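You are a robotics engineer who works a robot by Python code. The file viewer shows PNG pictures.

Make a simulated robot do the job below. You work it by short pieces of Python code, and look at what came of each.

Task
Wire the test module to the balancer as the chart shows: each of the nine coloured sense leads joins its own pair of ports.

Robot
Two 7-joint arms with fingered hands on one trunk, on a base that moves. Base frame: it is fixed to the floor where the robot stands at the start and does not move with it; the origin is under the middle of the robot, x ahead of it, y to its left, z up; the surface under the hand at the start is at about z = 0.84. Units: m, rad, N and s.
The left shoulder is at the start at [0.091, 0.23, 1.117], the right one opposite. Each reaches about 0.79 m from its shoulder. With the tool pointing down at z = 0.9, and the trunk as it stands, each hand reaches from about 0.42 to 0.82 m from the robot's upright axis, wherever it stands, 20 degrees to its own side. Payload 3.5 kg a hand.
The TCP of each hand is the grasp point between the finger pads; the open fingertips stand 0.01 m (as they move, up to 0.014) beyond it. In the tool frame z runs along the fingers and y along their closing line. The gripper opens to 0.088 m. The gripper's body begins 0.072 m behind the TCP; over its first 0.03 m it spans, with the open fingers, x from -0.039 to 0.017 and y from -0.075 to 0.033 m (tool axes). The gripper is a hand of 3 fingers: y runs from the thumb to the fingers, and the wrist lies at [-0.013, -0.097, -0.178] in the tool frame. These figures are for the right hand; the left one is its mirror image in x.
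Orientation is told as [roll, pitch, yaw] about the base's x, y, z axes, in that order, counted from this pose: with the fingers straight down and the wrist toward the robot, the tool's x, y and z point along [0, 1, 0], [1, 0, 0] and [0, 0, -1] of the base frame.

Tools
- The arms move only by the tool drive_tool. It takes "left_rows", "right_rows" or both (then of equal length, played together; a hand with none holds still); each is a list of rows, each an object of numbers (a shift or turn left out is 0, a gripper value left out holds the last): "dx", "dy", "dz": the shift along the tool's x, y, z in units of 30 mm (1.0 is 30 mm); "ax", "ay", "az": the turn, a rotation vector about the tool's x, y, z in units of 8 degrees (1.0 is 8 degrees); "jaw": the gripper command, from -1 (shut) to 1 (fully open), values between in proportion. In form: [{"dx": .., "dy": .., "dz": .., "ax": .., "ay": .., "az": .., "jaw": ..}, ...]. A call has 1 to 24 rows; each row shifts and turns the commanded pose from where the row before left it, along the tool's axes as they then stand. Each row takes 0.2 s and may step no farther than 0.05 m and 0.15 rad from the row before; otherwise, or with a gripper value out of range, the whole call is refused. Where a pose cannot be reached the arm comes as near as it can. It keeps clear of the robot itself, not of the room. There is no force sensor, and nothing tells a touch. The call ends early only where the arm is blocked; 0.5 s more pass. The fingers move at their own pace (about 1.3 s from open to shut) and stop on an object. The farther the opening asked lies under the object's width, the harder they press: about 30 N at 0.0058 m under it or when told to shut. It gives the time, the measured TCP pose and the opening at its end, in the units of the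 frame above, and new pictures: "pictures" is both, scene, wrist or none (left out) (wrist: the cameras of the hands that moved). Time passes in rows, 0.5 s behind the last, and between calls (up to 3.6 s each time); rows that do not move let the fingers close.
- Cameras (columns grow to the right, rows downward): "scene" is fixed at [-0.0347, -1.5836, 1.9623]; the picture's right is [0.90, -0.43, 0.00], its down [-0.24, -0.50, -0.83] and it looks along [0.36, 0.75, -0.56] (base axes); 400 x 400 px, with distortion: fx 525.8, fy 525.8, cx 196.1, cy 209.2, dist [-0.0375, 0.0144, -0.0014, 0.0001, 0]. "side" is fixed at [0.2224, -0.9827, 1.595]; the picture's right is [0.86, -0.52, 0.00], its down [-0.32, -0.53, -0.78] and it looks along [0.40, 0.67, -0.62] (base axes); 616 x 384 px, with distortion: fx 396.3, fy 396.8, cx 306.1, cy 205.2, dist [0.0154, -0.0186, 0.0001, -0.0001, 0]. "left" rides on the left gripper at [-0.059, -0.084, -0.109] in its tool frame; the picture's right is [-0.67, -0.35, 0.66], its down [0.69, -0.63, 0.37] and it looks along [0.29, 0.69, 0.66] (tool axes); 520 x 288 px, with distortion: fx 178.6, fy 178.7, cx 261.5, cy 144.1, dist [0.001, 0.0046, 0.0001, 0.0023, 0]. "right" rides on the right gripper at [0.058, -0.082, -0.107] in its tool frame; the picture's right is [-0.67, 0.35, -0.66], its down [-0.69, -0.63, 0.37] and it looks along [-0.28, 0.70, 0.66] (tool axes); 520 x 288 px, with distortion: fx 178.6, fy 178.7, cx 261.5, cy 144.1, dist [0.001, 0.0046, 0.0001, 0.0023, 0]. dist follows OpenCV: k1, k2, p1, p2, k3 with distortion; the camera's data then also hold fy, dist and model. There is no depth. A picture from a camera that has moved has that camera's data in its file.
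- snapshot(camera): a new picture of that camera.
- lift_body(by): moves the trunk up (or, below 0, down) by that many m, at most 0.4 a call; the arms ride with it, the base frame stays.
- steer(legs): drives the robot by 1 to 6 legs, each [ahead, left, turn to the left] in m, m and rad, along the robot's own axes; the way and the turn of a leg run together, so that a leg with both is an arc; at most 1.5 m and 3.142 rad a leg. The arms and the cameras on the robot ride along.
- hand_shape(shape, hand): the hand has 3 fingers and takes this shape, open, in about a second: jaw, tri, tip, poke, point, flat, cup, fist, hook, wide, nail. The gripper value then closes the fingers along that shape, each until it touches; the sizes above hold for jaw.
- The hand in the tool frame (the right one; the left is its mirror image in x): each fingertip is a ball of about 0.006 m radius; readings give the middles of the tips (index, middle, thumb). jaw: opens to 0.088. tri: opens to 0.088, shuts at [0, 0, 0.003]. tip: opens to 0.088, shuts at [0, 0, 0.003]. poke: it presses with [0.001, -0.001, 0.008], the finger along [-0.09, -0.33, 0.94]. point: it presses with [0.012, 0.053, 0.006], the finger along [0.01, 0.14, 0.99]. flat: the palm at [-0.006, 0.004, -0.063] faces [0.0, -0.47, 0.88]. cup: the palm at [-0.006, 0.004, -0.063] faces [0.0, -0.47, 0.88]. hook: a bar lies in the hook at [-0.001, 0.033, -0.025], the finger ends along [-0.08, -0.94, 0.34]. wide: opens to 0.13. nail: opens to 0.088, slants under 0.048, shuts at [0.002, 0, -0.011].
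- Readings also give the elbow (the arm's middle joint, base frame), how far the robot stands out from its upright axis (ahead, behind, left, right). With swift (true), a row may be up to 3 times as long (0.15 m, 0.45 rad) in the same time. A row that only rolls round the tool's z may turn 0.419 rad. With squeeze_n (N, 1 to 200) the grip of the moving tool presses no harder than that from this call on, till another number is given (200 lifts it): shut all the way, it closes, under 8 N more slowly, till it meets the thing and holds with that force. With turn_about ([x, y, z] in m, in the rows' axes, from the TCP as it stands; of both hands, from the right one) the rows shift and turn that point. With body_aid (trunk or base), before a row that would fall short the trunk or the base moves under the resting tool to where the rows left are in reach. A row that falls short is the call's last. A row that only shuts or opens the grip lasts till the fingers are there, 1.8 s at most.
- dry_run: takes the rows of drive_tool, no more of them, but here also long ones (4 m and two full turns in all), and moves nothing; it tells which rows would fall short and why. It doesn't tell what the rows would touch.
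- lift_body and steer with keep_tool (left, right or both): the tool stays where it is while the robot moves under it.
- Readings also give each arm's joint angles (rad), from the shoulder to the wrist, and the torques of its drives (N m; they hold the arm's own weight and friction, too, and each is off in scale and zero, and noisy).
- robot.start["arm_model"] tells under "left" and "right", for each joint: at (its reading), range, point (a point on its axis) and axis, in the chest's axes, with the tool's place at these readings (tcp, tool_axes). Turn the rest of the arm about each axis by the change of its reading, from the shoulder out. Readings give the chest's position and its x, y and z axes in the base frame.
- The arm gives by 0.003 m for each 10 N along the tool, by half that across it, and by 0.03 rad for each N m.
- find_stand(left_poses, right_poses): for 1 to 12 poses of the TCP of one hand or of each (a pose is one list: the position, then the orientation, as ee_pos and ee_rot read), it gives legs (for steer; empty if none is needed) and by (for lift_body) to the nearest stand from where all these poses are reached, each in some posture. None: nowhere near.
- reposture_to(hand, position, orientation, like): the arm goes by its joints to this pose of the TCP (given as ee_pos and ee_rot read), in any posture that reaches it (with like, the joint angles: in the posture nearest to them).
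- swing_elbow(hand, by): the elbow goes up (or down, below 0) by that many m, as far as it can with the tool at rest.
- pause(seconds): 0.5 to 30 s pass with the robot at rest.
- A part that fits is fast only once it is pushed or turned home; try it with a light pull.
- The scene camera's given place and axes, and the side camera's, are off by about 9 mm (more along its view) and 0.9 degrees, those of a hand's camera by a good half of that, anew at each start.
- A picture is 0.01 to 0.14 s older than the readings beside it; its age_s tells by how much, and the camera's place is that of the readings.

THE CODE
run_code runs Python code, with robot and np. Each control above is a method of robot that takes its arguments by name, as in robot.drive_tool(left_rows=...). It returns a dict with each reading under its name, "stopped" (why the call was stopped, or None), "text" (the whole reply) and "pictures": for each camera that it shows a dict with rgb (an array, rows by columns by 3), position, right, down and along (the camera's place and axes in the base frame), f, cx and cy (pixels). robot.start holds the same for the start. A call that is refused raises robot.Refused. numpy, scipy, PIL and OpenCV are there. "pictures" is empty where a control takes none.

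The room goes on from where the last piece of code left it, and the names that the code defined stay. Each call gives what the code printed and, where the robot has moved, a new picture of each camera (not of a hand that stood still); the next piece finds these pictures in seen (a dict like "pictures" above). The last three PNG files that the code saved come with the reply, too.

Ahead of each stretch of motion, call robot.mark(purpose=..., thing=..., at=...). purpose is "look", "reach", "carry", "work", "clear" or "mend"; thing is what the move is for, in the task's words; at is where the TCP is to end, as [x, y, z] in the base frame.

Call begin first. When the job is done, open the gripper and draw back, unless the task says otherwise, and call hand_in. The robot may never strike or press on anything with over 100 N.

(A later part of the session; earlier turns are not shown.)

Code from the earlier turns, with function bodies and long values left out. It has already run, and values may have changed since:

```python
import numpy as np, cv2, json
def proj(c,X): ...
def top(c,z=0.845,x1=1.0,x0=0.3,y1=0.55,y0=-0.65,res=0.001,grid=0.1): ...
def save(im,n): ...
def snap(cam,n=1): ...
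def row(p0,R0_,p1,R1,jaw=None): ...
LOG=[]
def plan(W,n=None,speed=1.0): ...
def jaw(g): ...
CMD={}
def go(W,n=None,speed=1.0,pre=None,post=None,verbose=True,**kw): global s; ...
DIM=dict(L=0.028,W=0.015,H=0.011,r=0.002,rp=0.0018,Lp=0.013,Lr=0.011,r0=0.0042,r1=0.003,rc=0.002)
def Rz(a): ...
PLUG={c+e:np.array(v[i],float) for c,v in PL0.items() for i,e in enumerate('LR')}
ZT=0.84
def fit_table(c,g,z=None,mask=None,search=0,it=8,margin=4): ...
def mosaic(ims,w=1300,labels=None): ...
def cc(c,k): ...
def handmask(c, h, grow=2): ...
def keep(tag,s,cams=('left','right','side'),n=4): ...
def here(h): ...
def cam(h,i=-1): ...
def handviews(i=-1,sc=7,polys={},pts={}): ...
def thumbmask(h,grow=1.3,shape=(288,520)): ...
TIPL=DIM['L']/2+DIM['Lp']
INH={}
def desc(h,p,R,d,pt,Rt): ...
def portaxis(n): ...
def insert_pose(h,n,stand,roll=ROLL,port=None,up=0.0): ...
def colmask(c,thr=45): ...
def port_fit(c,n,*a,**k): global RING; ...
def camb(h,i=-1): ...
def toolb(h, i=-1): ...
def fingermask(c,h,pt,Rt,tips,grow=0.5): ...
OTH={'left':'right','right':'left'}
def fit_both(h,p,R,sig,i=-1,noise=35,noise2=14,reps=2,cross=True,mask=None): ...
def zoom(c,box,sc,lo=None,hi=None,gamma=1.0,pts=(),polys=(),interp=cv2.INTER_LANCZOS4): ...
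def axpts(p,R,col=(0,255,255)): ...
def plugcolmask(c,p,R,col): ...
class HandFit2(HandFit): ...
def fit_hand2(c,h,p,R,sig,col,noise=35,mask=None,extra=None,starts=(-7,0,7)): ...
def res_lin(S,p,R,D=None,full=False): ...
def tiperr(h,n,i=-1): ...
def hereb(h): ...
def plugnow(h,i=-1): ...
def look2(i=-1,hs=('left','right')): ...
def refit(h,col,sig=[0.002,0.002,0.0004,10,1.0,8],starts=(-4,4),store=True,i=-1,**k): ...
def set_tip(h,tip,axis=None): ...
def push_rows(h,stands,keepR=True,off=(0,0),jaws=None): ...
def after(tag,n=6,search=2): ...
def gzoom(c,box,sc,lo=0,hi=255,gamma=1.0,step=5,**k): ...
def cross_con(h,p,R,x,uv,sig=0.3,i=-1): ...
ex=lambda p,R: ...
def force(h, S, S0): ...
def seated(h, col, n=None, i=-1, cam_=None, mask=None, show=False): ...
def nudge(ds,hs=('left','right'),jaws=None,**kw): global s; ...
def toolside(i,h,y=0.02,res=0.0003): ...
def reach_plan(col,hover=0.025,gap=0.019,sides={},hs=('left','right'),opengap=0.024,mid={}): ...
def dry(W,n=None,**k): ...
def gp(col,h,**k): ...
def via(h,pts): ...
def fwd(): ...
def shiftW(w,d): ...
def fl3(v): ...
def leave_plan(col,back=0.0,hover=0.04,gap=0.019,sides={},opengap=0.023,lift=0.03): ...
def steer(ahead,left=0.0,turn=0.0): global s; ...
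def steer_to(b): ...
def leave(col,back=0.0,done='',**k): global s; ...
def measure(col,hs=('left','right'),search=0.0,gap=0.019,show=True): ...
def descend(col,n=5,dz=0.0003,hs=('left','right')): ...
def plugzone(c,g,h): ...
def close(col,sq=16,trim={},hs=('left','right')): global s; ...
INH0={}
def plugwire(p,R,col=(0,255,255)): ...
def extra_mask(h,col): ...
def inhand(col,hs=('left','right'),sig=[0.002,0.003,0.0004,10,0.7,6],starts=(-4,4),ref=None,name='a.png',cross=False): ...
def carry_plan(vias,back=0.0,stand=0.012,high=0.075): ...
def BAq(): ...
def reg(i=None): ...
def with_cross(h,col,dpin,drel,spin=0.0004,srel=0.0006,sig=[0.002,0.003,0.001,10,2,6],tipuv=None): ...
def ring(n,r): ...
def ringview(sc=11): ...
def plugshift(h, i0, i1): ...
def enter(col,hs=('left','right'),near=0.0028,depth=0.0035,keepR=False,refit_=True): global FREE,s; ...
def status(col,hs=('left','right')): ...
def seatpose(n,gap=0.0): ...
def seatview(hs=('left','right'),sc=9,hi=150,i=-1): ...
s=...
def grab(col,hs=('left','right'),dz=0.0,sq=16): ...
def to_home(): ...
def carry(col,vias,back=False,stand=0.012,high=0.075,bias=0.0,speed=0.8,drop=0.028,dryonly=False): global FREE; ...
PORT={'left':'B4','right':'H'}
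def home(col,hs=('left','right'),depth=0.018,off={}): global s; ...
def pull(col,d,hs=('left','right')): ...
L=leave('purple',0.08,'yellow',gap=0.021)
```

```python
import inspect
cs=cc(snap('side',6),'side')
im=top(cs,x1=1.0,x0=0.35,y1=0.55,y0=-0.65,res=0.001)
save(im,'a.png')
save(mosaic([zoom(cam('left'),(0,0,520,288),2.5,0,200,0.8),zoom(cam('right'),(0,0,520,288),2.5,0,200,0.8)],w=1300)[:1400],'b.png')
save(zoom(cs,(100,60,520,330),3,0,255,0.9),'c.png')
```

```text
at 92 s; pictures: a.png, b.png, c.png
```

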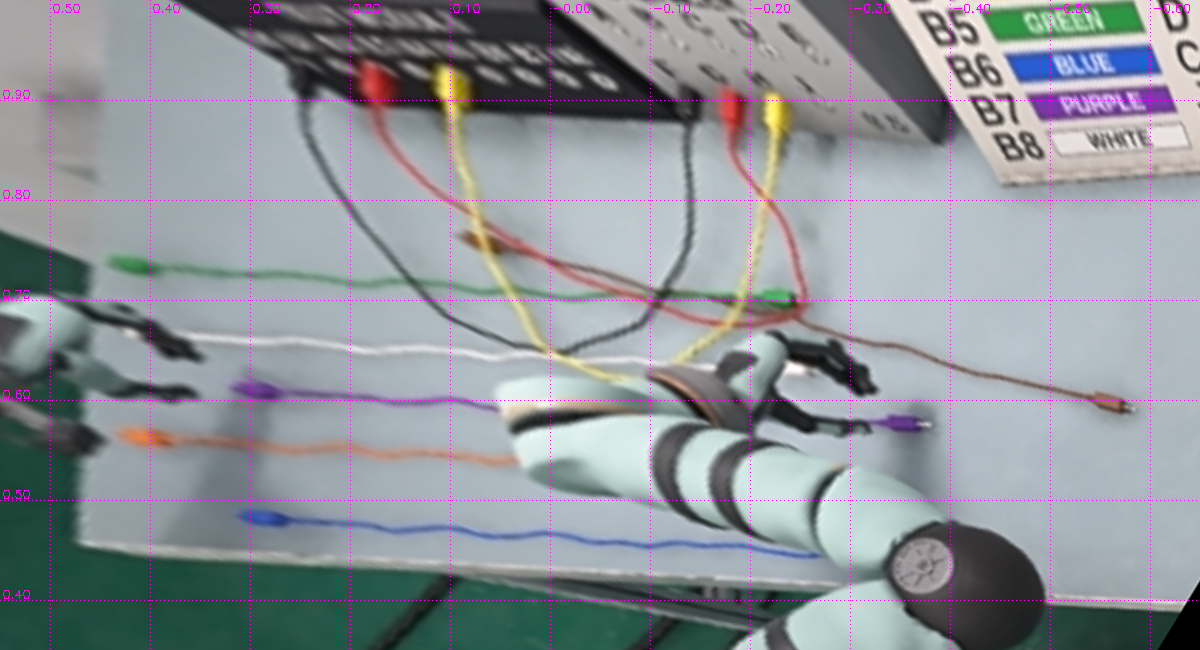

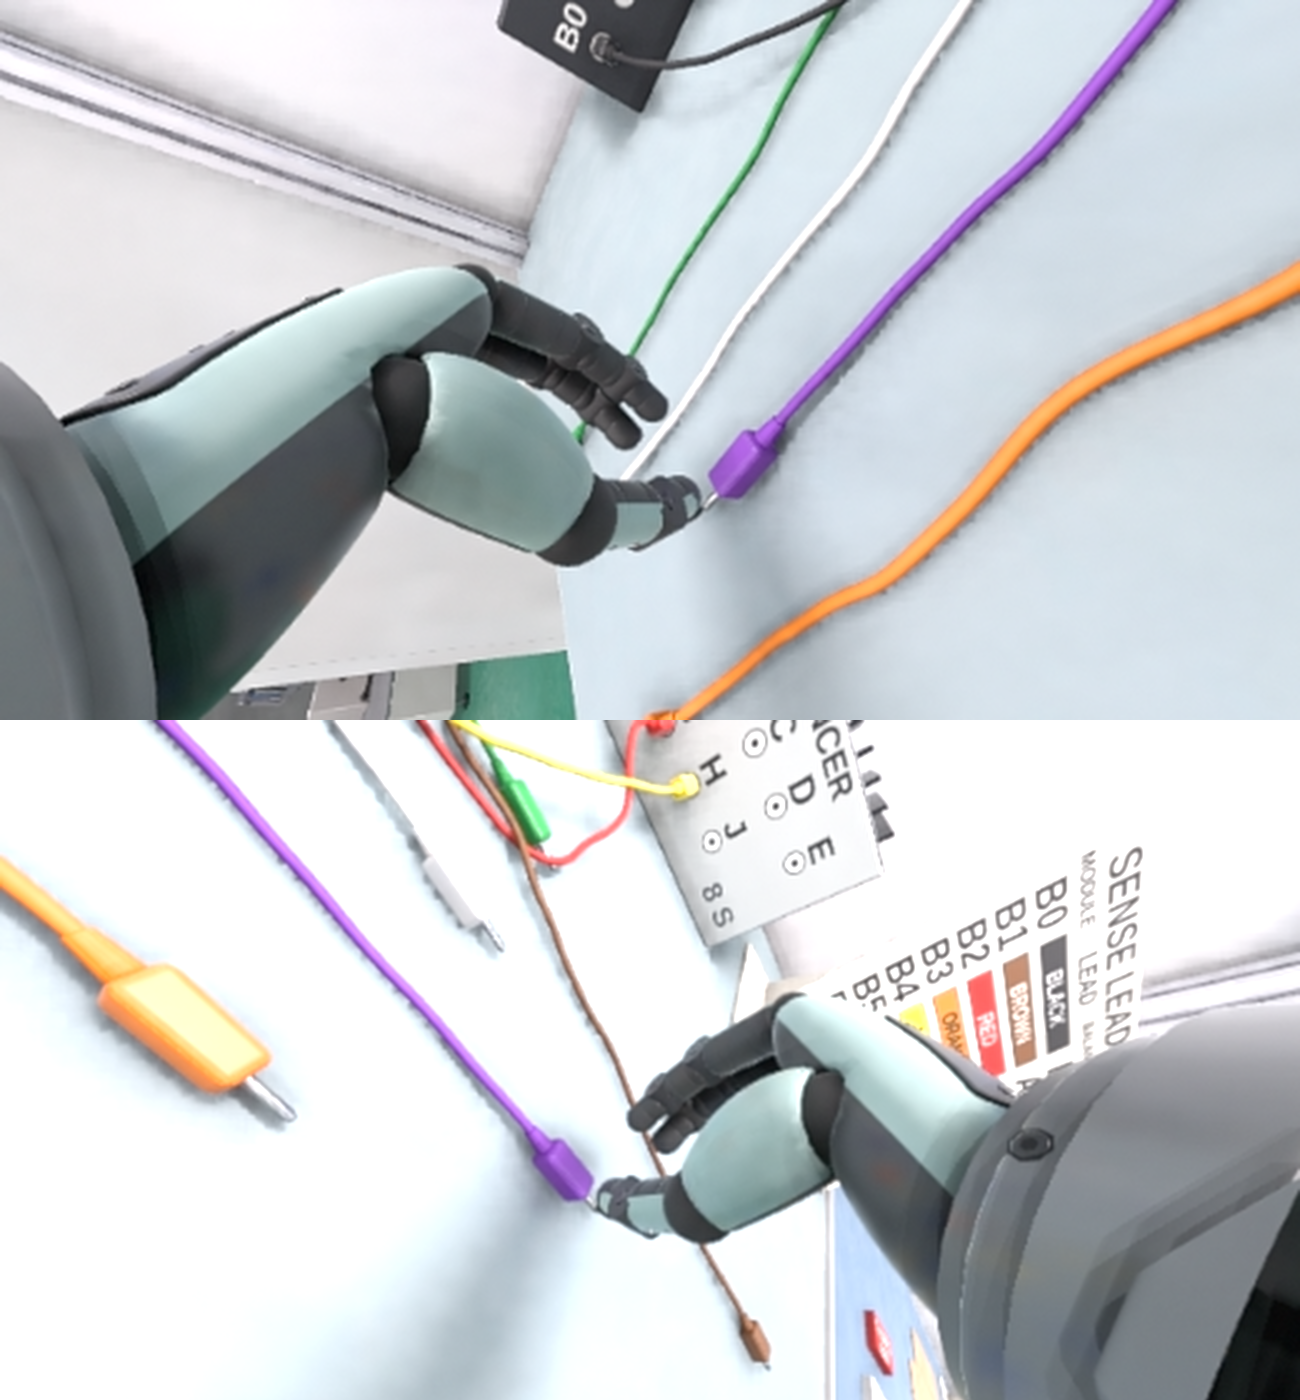

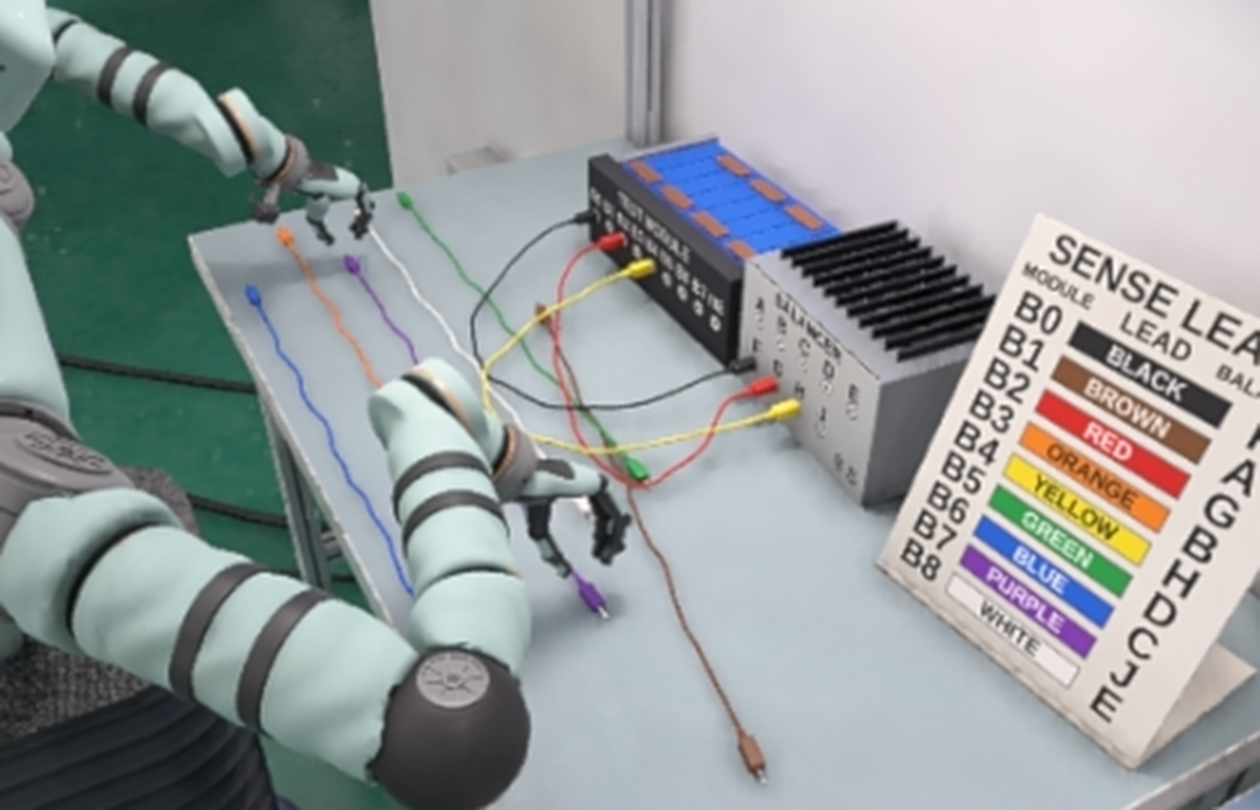

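```python
robot.mark(purpose='reach',thing='purple sense lead',at=fl3(gp('purple','left')[0]))
grab('purple')
```

```text
42 down_purple left fused [0.6078 0.281  0.8527] err mm [-0.  -0.9  0.6] mrad [-1. -1.  5.]
42 down_purple right fused [ 0.5766 -0.3496  0.8526] err mm [ 0.7 -0.4  0.3] mrad [-1.  0.  2.]
left tips above bench [1.4 4.6 1.2] gap 0.0218 plug [ 0.6083  0.2859 85.6723] TCP in plug frame mm [-5.9 -0.  10.2] F [ 1. -0. -1.]
right tips above bench [-0.1  3.9  0.7] gap 0.0213 plug [  0.5756  -0.3539 -91.8147] TCP in plug frame mm [-4.6  0.7 10.1] F [-1. -0.  1.]
43 shut_purple left fused [0.6077 0.2819 0.8524] err mm [-0.1  0.4  0.2] mrad [ 1.  1. -2.]
43 shut_purple right fused [ 0.5766 -0.3497  0.8526] err mm [ 0.4 -0.5  0.3] mrad [1. 1. 1.]
left gap 0.014 [[-0.005, 0.0115, 0.0034], [0.0101, 0.0101, 0.0033], [0.0002, -0.0118, 0.0017]]
left x [-0.39  0.29 -0.08  0.62 -0.02  0.72 -0.33] tipsd [0.49 0.92 0.36] rms 3.4 in tool [ 3.3 -1.2  5.3] [ 0.966 -0.009  0.258] tip [29.8 -1.4 12.4]
right gap 0.0142 [[0.0052, 0.0158, 0.0038], [-0.0095, 0.0082, 0.0039], [-0.0003, -0.016, 0.0017]]
right x [-0.22 -1.14 -0.13  0.77 -0.03 -0.08 -0.27] tipsd [0.53 1.03 0.37] rms 3.3 in tool [-2.9 -3.5  5.3] [-0.966 -0.004  0.258] tip [-29.4  -3.6  12.3]
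at 94 s; pictures: scene, right, left, side, a.png
```

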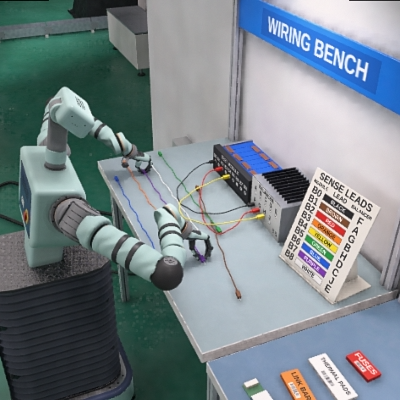

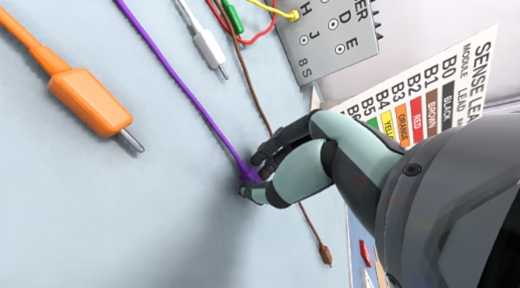

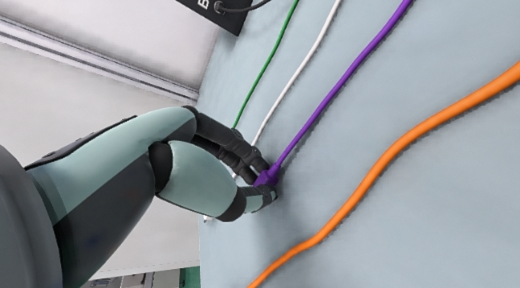

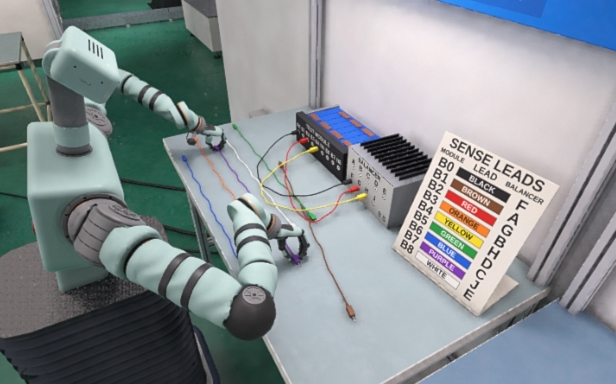

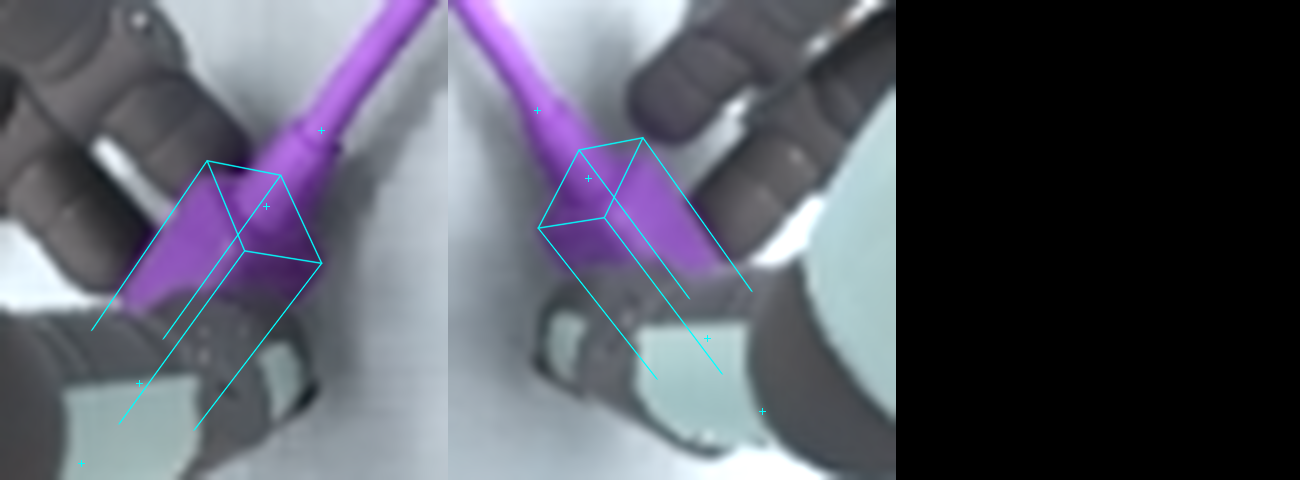

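```python
robot.mark(purpose='mend',thing='purple sense lead',at=fl3(here('right')[0]))
h='right'
pp,Rp=plugnow(h); PLUG['purpleR']=np.array([pp[0],pp[1],np.degrees(np.arctan2(Rp[1,0],Rp[0,0]))]);print(PLUG['purpleR'])
p,R,j=here(h)
q=p+R[:,1]*[1,1,0]*(-0.0028)+[0,0,0.0014]
s=robot.drive_tool(right_rows=[dict(jaw=jaw(0.021)),row(p,R,q,R,jaw(0.021))]);CMD[h]=(q,R,jaw(0.021))
L=keep('reopen_purple',s)
p,R=L['tool'][h];c=cam(h);g,F,e=fit_table(c,PLUG['purpleR'],mask=handmask(c,h),margin=4)
print(h,'tips above bench',(((p+np.array(s[h+'_fingertips'])@R.T)[:,2]-0.006-ZT)*1000).round(1),'gap',s[h+'_finger_gap'],s[h+'_fingertips'],'plug',g,'TCP in plug frame mm',(Rz(g[2]).T@(p-np.r_[g[:2],ZT])*1000).round(1))
save(handviews(sc=5),'a.png')
```

```text
[  0.5732  -0.3538 -91.7971]
44 reopen_purple left fused [0.6076 0.2819 0.8525] err mm [-0.1  0.4  0.2] mrad [ 0.  0. -1.]
44 reopen_purple right fused [ 0.5724 -0.349   0.8538] err mm [-1.4  0.7 -0.2] mrad [-1. -0.  1.]
right tips above bench [1.5 5.1 2. ] gap 0.0208 [[0.0042, 0.0166, 0.004], [-0.0092, 0.0169, 0.0039], [0.0004, -0.016, 0.0021]] plug [  0.5715  -0.3539 -99.0639] TCP in plug frame mm [-4.9  0.1 11.3]
at 96 s; pictures: scene, right, side, a.png
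```

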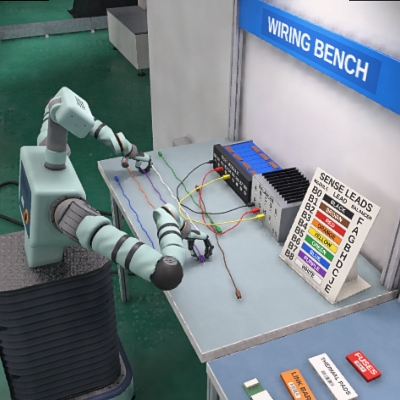

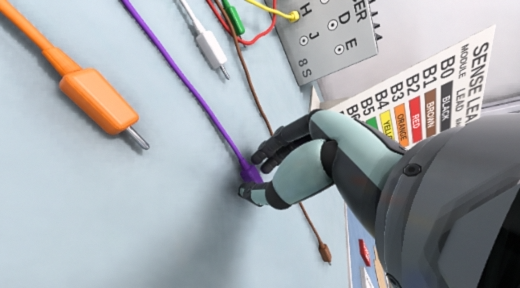

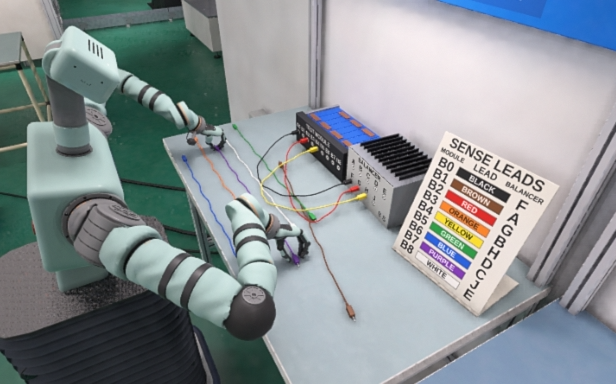

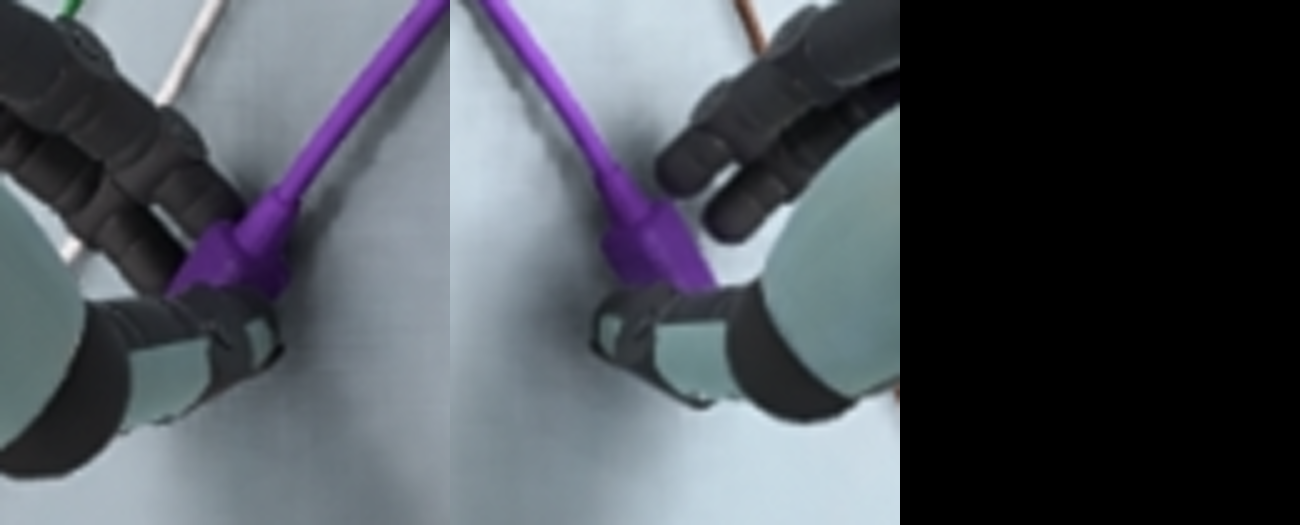

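```python
def close2(col,sq=16,tgt={},hs=('left','right')):
    global s
    rows={}
    for h in hs:
        p,R,j=here(h);q,Rq=tgt.get(h,(p,R));rows[h+'_rows']=[row(p,R,q,Rq,j-0.05),dict(jaw=-1)];CMD[h]=(q,Rq,-1)
    s=robot.drive_tool(**rows,squeeze_n=sq);L=keep('shut_'+col,s,n=8);ims=[]
    for h in hs:
        n=col+('L' if h=='left' else 'R');pt,Rt=toolb(h);print(h,'gap',s[h+'_finger_gap'],s[h+'_fingertips'])
        p0=np.r_[PLUG[n][:2],ZT+0.0056];R0p=Rz(PLUG[n][2]);y=Rt[:,1]*[1,1,0];tp=np.array(s[h+'_fingertips']);mid=((tp[0,1]+tp[1,1])/2+tp[2,1])/2-0.0004
        p0=p0+y*(mid-Rt[:,1]@(p0-pt))
        p,R,d=fit_hand2(camb(h),h,p0,R0p,[0.001,0.001,0.0003,10,0.5,3],col,starts=(0,),mask=thumbmask(h)|extra_mask(h,col));desc(h,p,R,d,pt,Rt);INH[h]=(Rt.T@(p-pt),Rt.T@R);INH0[h]=INH[h]
        ims.append(zoom(camb(h),(238,148,294,208) if h=='left' else (228,148,284,208),8,0,190,0.75,pts=axpts(p,R),polys=plugwire(p,R)))
    save(mosaic(ims),'a.png')
PLUG['purpleR']=np.array([0.5716,-0.3539,-97.0])
q,Rq=gp('purple','right',dz=0.0013);print(q,CMD['right'][0],toolb('right')[0])
q=q+[0.0008,0,0]
close2('purple',tgt={'right':(q,Rq)},hs=('right',))
```

```text
[ 0.5722 -0.3489  0.8535] [ 0.5738 -0.3497  0.854 ] [ 0.5724 -0.349   0.8538]
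45 shut_purple left fused [0.6077 0.2821 0.8523] err mm [-0.   0.6  0. ] mrad [-0.  1. -1.]
45 shut_purple right fused [ 0.5733 -0.3488  0.8536] err mm [0.3 0.1 0.1] mrad [-1.  1.  2.]
right gap 0.0095 [[0.0056, 0.0091, 0.0033], [-0.0089, 0.0085, 0.0028], [-0.0001, -0.012, 0.0024]]
right x [-0.26 -0.7  -0.09  1.78 -0.04  0.41 -0.17] tipsd [0.47 1.01 0.37] rms 3.2 in tool [-3.4 -2.7  6.5] [-0.966  0.005  0.259] tip [-29.8  -2.6  13.6]
at 97 s; pictures: scene, right, side, a.png
```

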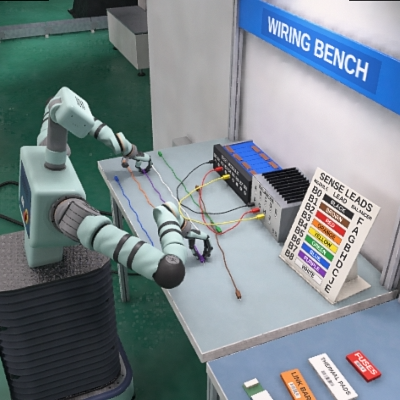

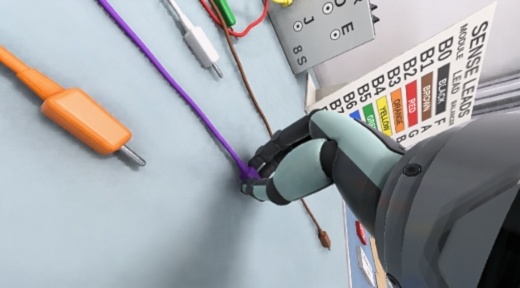

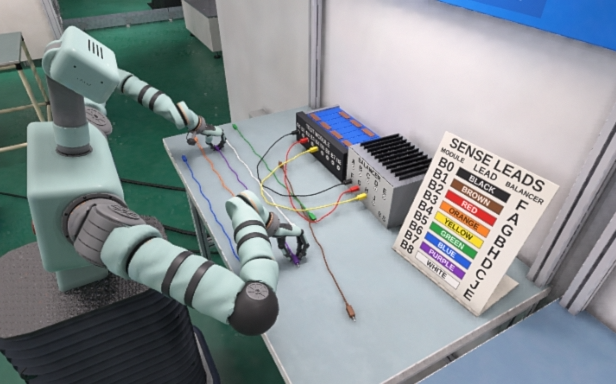

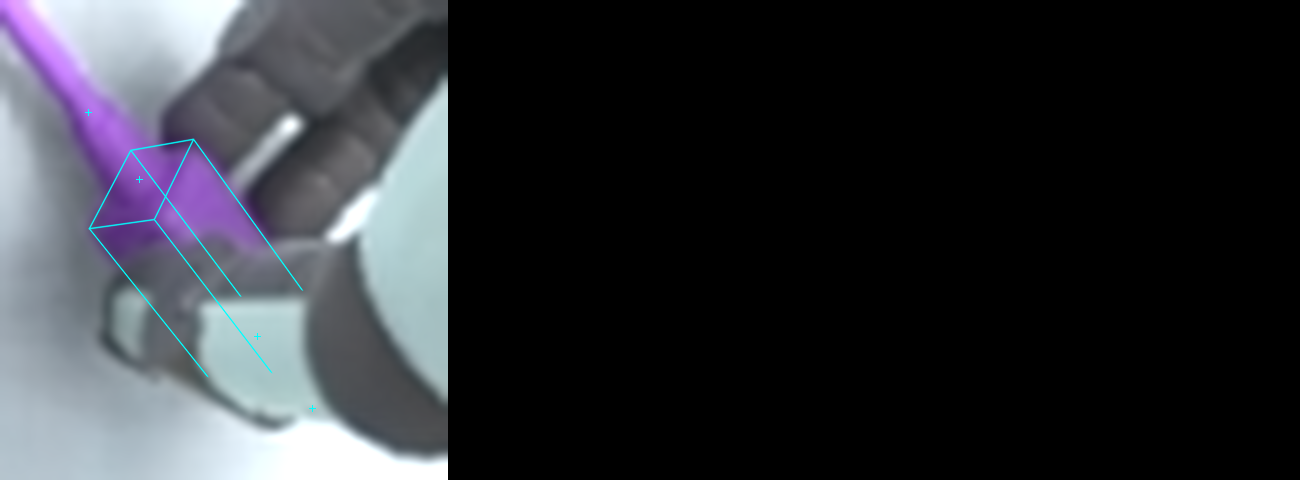

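```python
def carry2(col,vias,back=False,stand=0.012,form=(0.105,-0.08,0.19),mids=((0.04,-0.04,0.13),),speed=0.8,drop=0.028,dryonly=False,off={}):
    global FREE
    a,l,hd=to_home() if back else (0,0,0);d=Rz(np.degrees(hd))@[a,l,0];W={}
    def tail(h):
        pf,Rf=insert_pose(h,PORT[h],stand);ax=portaxis(PORT[h])
        return [(pf-ax*m[0]+[0,m[1],m[2]],Rf,-1) for m in mids]+[(pf-ax*0.010+[0,0,drop],Rf,-1),(pf,Rf,-1)]
    for h in('left','right'):
        n=PORT[h];p,R,j=here(h);pf,Rf=insert_pose(h,n,stand);ax=portaxis(n);w=[(p,R,-1)]
        if p[2]<ZT+0.02: w.append((p+[0.001,0,0.02],R,-1))
        w+=[(*v,-1) for v in via(h,vias[h])]
        if form: w.append((pf-ax*form[0]+[0,form[1],form[2]]-d+off.get(h,0),Rf,-1))
        if not back: w+=tail(h)
        W[h]=w
    rows,_=plan(W,n=24);t=robot.dry_run(**rows)['text']
    if 'every row is in reach' not in t or dryonly:
        print('\n'.join(l for l in t.split('\n') if 'fingertips' not in l));print({h:[w[0].round(3).tolist() for w in W[h]] for h in W});return False
    robot.mark(purpose='carry',thing='%s sense lead to %s and %s'%(col,PORT['left'],PORT['right']),at=fl3(insert_pose('left',PORT['left'],stand)[0]))
    go(W,speed=speed,verbose=False);print('stopped',s['stopped'])
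    if back:
        steer(a,l);keep('fwd_'+col,s,('left','right'),n=1);W={}
        for h in('left','right'):
            p,R,_=here(h);W[h]=[(p,R,-1)]+tail(h)
        rows,_=plan(W,n=24);t=robot.dry_run(**rows)['text']
        if 'every row is in reach' not in t: print(t);return False
        go(W,speed=0.7,verbose=False)
    print('chest',s['chest position']);after('pre_'+col,n=10,search=3);FREE=s;return True
PORT={'left':'B7','right':'J'}
V={'left':[(0.612,0.21,0.97,72),(0.63,0.03,1.07,38)],'right':[(0.585,-0.345,0.97,-78),(0.61,-0.365,1.06,-42)]}
carry2('purple',V,back=True,dryonly=True)
```

```text
every row is in reach
{'left': [[0.608, 0.282, 0.852], [0.609, 0.282, 0.872], [0.612, 0.21, 0.97], [0.63, 0.03, 1.07], [0.65, -0.139, 1.082]], 'right': [[0.573, -0.349, 0.854], [0.574, -0.349, 0.874], [0.585, -0.345, 0.97], [0.61, -0.365, 1.06], [0.634, -0.365, 1.078]]}
at 97 s; pictures: scene, side
```

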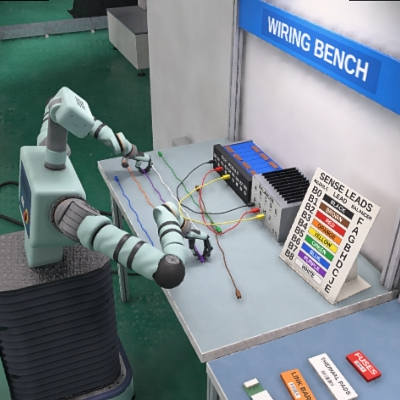

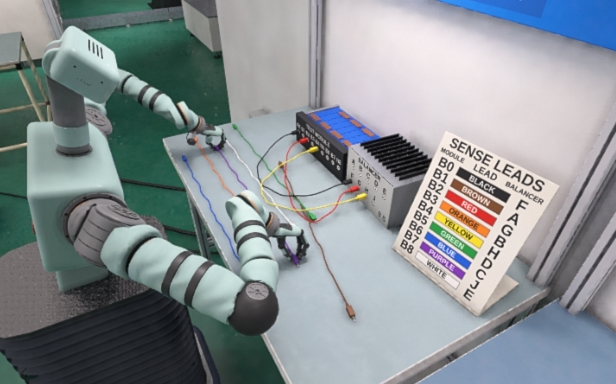

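```python
if carry2('purple',V,back=True):
    inhand('purple',cross=True)
    save(top(cc(LOG[-1]['pics']['side'],'side'),x1=1.0,x0=0.35),'b.png')
```

```text
stopped None
base [ 0.1942 -0.0881 -0.044 ] stopped None
46 fwd_purple left fused [ 0.7305 -0.1465  1.0824] err mm [-4.7 -8.8 -0.1] mrad [  4.  -2. -11.]
46 fwd_purple right fused [ 0.7158 -0.373   1.0773] err mm [-4.7 -9.  -0.5] mrad [  4.  -2. -11.]
chest [0.2313, -0.0938, 1.0934]
47 pre_purple left fused [ 0.8393 -0.07    0.8939] err mm [2.1 0.4 1.4] mrad [-0.  1.  4.]
47 pre_purple right fused [ 0.8212 -0.3025  0.8887] err mm [ 0.4 -0.6  0.9] mrad [ 3. -2. -5.]
ports seen [('l', 'B6'), ('r', 'B7'), ('r', 'B8'), ('r', 'D'), ('r', 'E')]
left B7 tip along/left/up mm [-9.89  1.11  1.2 ] axis yaw/pitch deg [ 0.3 -0. ]
right J tip along/left/up mm [-11.14  -1.16   1.09] axis yaw/pitch deg [-0.3  0.1]
left gap 0.0103 [[-0.0041, 0.0088, 0.0016], [0.01, 0.0103, 0.0028], [0.0005, -0.011, 0.0023]]
left x [ 0.9   1.15 -0.03 -7.76  0.02 -1.36 -0.2 ] tipsd [0.54 1.07 0.5 ] rms 3.1 in tool [ 4.2 -2.4  5.5] [0.966 0.014 0.258] tip [30.6 -2.  12.6]
right gap 0.0065 [[0.0057, 0.009, 0.0038], [-0.0082, 0.0097, 0.0042], [0.0001, -0.0112, 0.0029]]
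right x [-0.65 -0.44 -0.02  3.71  0.02 -1.66 -0.23] tipsd [0.5  1.   0.51] rms 3.3 in tool [-2.8 -3.1  6.4] [-0.965 -0.024  0.26 ] tip [-29.2  -3.8  13.5]
at 108 s; pictures: scene, right, left, side, a.png, b.png
```

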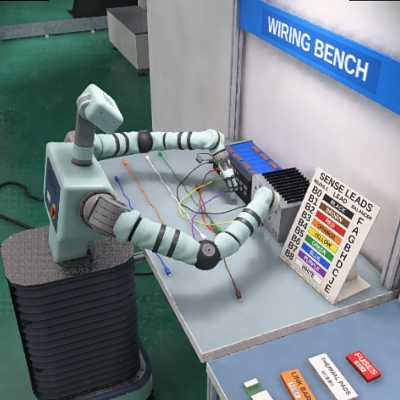

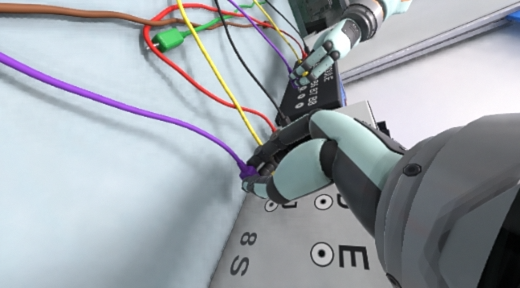

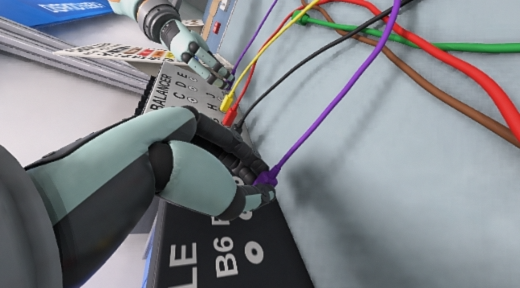

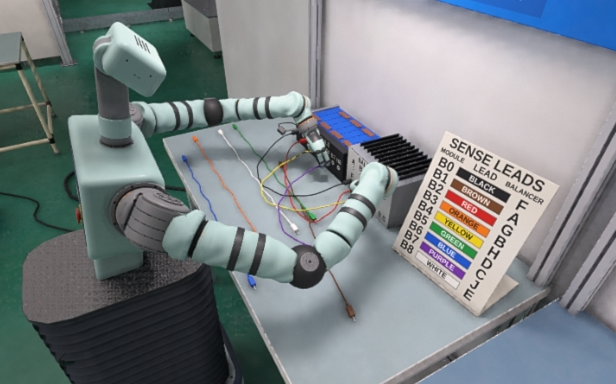

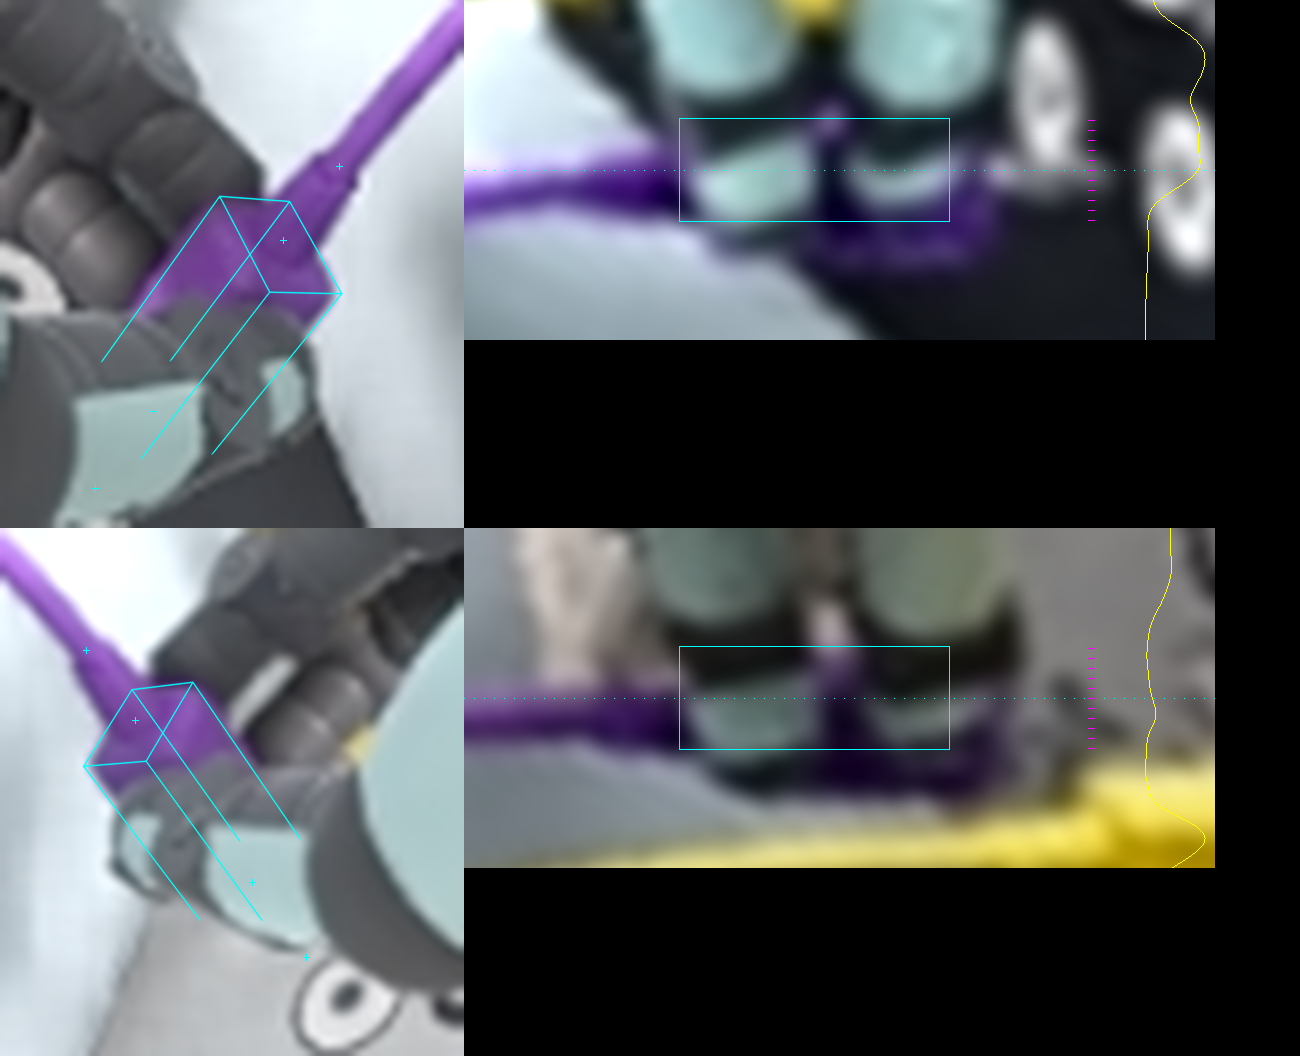

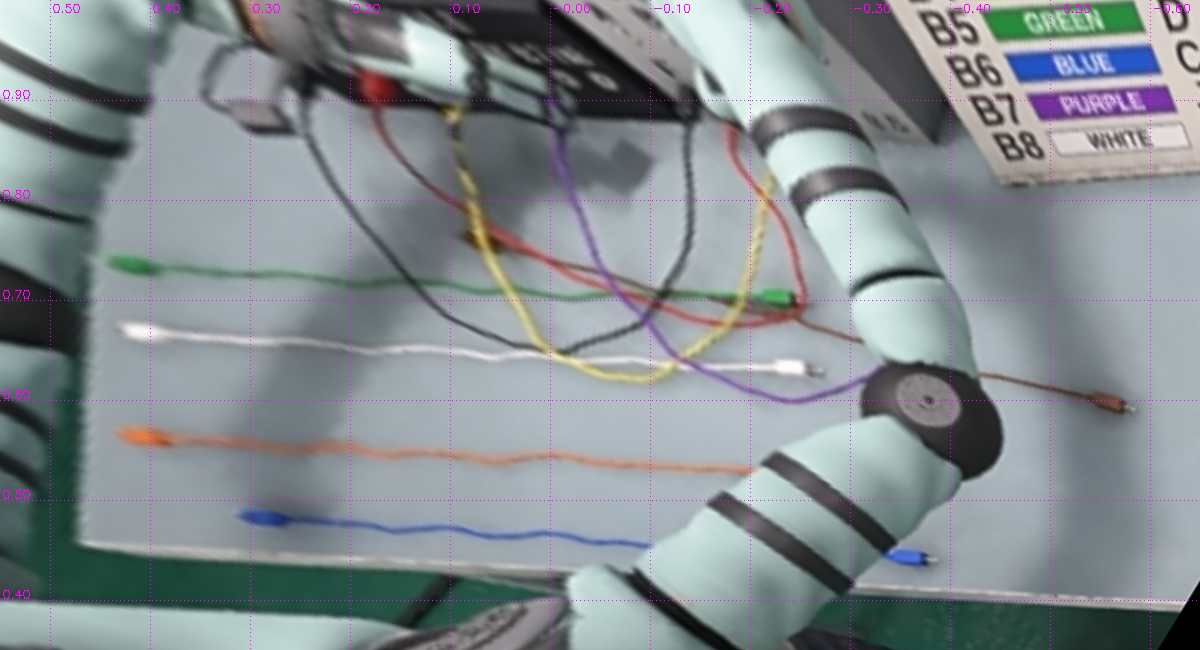

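```python
def crossview(h,sc=16,lo=0,hi=200,g=0.7,wire=True):
    p,R=plugnow(h);c=camb(OTH[h]);u=proj(c,p+R[:,0]*0.005);box=(u[0]-20,u[1]-20,u[0]+20,u[1]+20)
    L,W_,H=DIM['L']/2,DIM['W']/2,0.005
    P=lambda *a:p+R@np.array(a)
    polys=[([P(-L,y,z),P(L,y,z)],(0,255,255)) for y in(-W_,W_) for z in(-H,H)]+[([P(L,-W_,-H),P(L,W_,-H),P(L,W_,H),P(L,-W_,H),P(L,-W_,-H)],(0,255,255)),([P(L,0,0),P(TIPL,0,0)],(255,0,0)),([P(-L,0,0),P(-L-0.012,0,0)],(255,0,0))]
    return zoom(c,box,sc,lo,hi,g,polys=polys if wire else [])
save(mosaic([crossview(h,wire=w) for h in('left','right') for w in(False,True)]),'a.png')
```

```text
at 108 s; pictures: a.png
```

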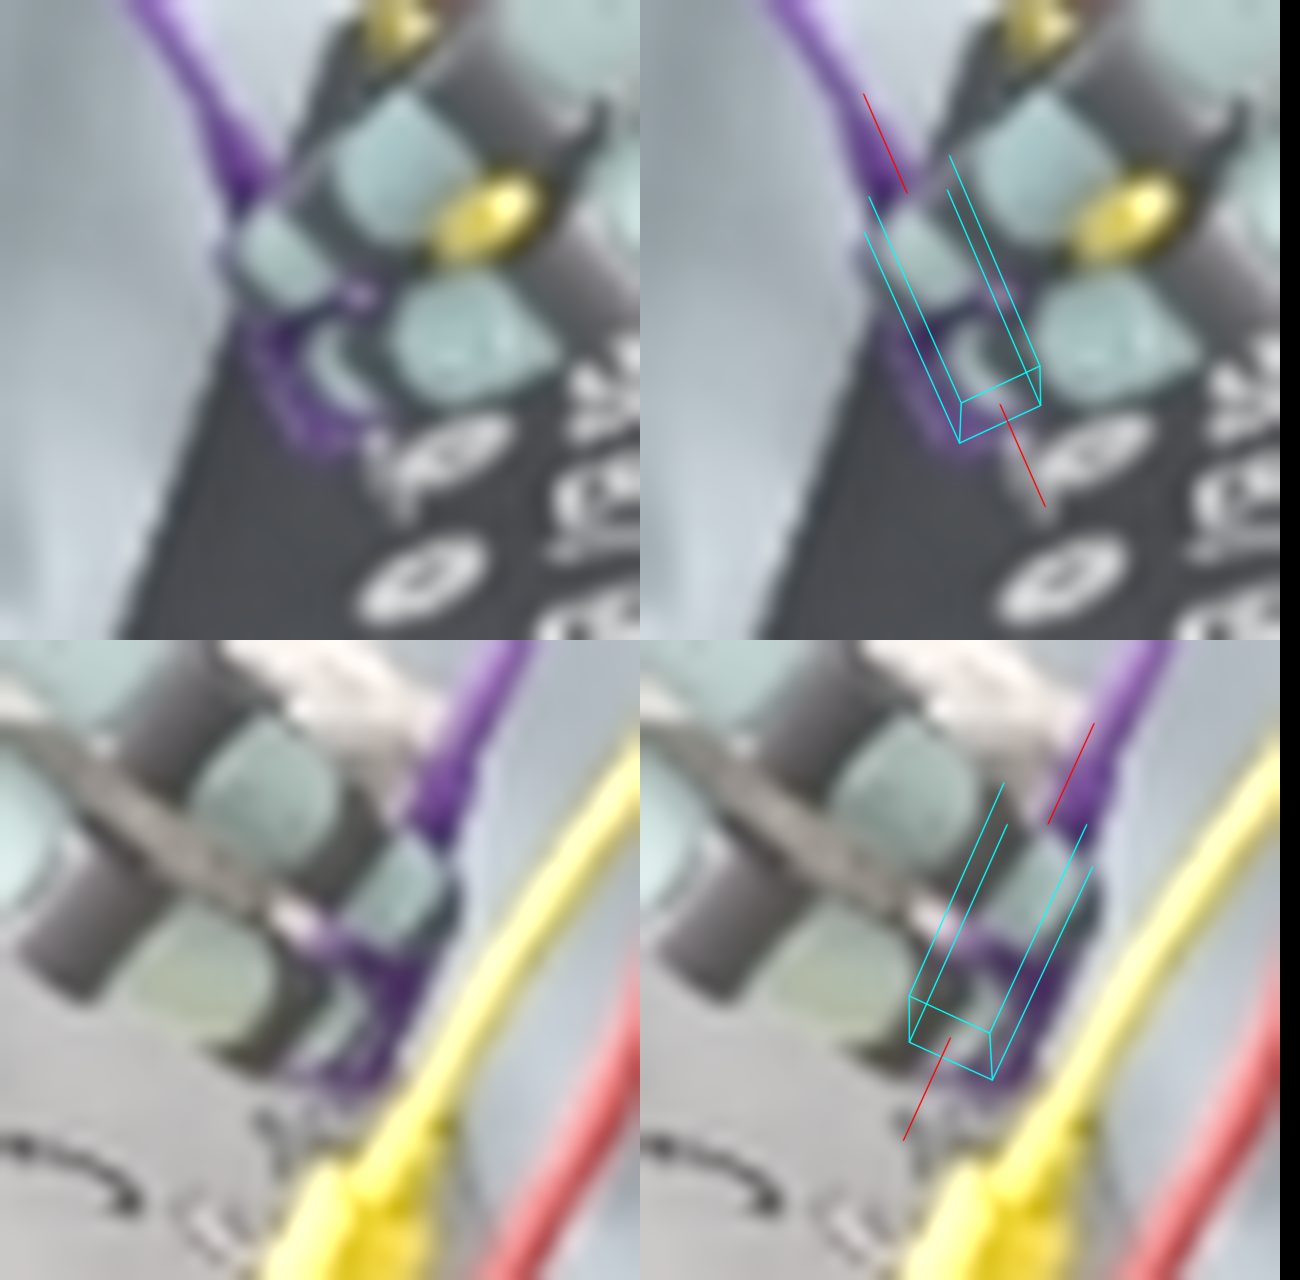

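```python
with_cross('left','purple',-0.9,-0.7)
with_cross('right','purple',-1.8,-1.6,spin=0.0008)
def crossview(h,sc=16,lo=0,hi=200,g=0.7,wire=True,half=20):
    p,R=plugnow(h);c=camb(OTH[h]);u=proj(c,p+R[:,0]*0.008);box=(u[0]-half,u[1]-half,u[0]+half,u[1]+half)
    L,W_,H=DIM['L']/2,DIM['W']/2,0.005
    P=lambda *a:p+R@np.array(a)
    polys=[([P(-L,y,z),P(L,y,z)],(0,255,255)) for y in(-W_,W_) for z in(-H,H)]+[([P(L,-W_,-H),P(L,W_,-H),P(L,W_,H),P(L,-W_,H),P(L,-W_,-H)],(0,255,255)),([P(L,0,0),P(TIPL,0,0)],(255,0,0)),([P(-L,0,0),P(-L-0.012,0,0)],(255,0,0)),(ring(PORT[h],0.0082),(255,0,255))]
    return zoom(c,box,sc,lo,hi,g,polys=polys if wire else [])
save(mosaic([crossview(h,wire=w,g=1.0,hi=170) for h in('left','right') for w in(False,True)]),'a.png')
save(ringview(),'b.png')
```

```text
left x [ 0.67 -0.51 -0.63 -3.77  0.29 -0.29 -0.15] tipsd [0.51 0.87 0.42] rms 3.0 in tool [ 4.6 -1.8  6.3] [0.965 0.02  0.263] tip [31.1 -1.3 13.4]
left B7 tip along/left/up mm [-8.34  0.86  0.54] axis yaw/pitch deg [-1.4 -0.2]
right x [ 0.83  0.9  -1.18  0.83  0.12 -0.15 -0.2 ] tipsd [0.47 0.93 0.69] rms 3.4 in tool [-3.3 -2.2  7.7] [-0.965 -0.026  0.262] tip [-29.7  -3.   14.9]
right J tip along/left/up mm [-10.95  -1.46  -0.17] axis yaw/pitch deg [-2.1 -0.2]
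at 108 s; pictures: a.png, b.png
```

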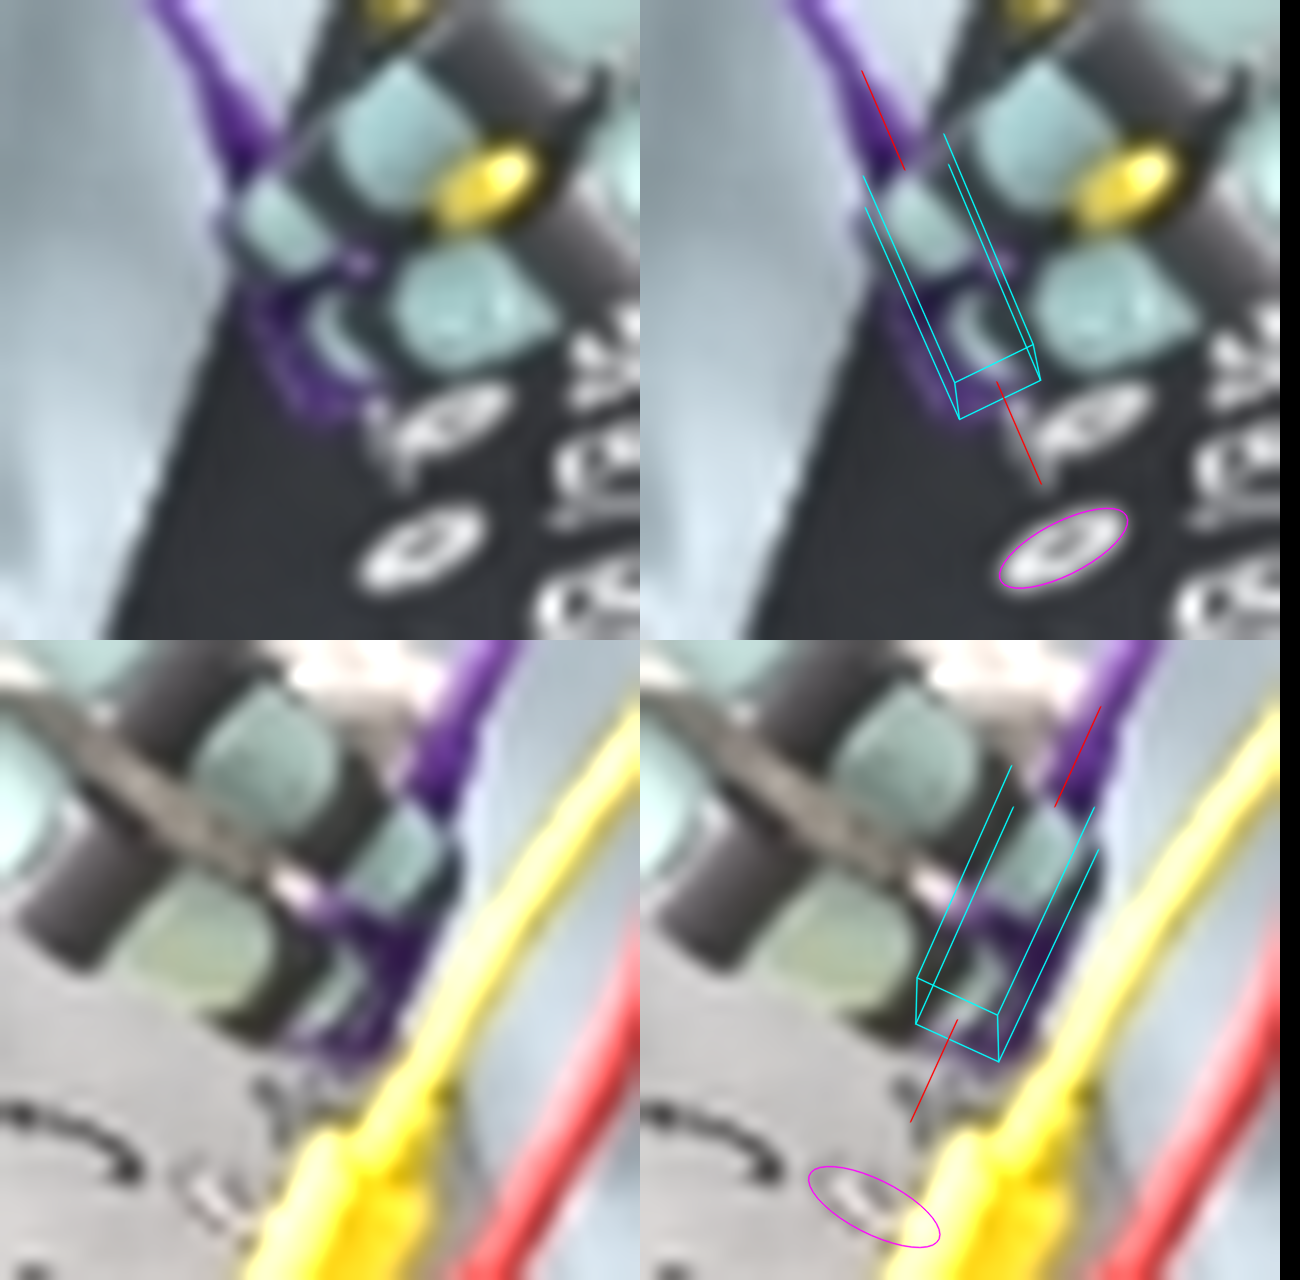

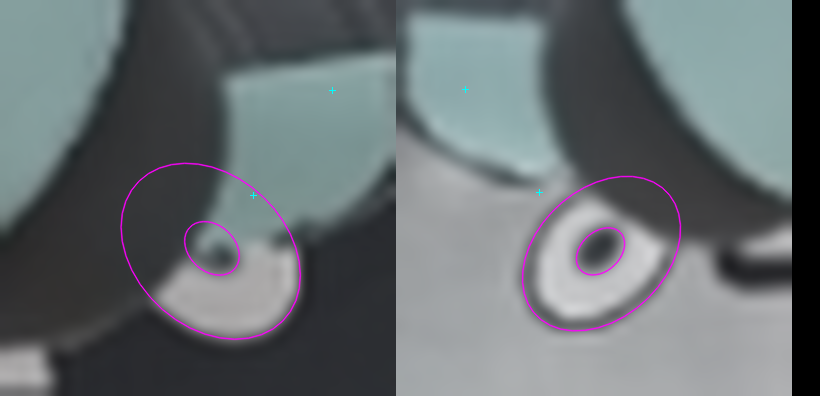

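```python
ims=[]
for h in ('left','right'):
    p,R=plugnow(h);c=camb(h);u=proj(c,p+R[:,0]*(TIPL-0.0015));print(h,u)
    ims.append(zoom(c,(u[0]-14,u[1]-16,u[0]+14,u[1]+12),22,30,200,1.0,pts=[(p+R[:,0]*(TIPL-0.0015),(255,0,0)),(p+R[:,0]*(TIPL-0.007),(255,0,0))]))
    print('box',int(u[0]-14),int(u[1]-16))
save(mosaic(ims),'a.png')
```

```text
left [248.2741 205.3148]
box 234 189
right [264.8287 198.0366]
box 250 182
at 108 s; pictures: a.png
```

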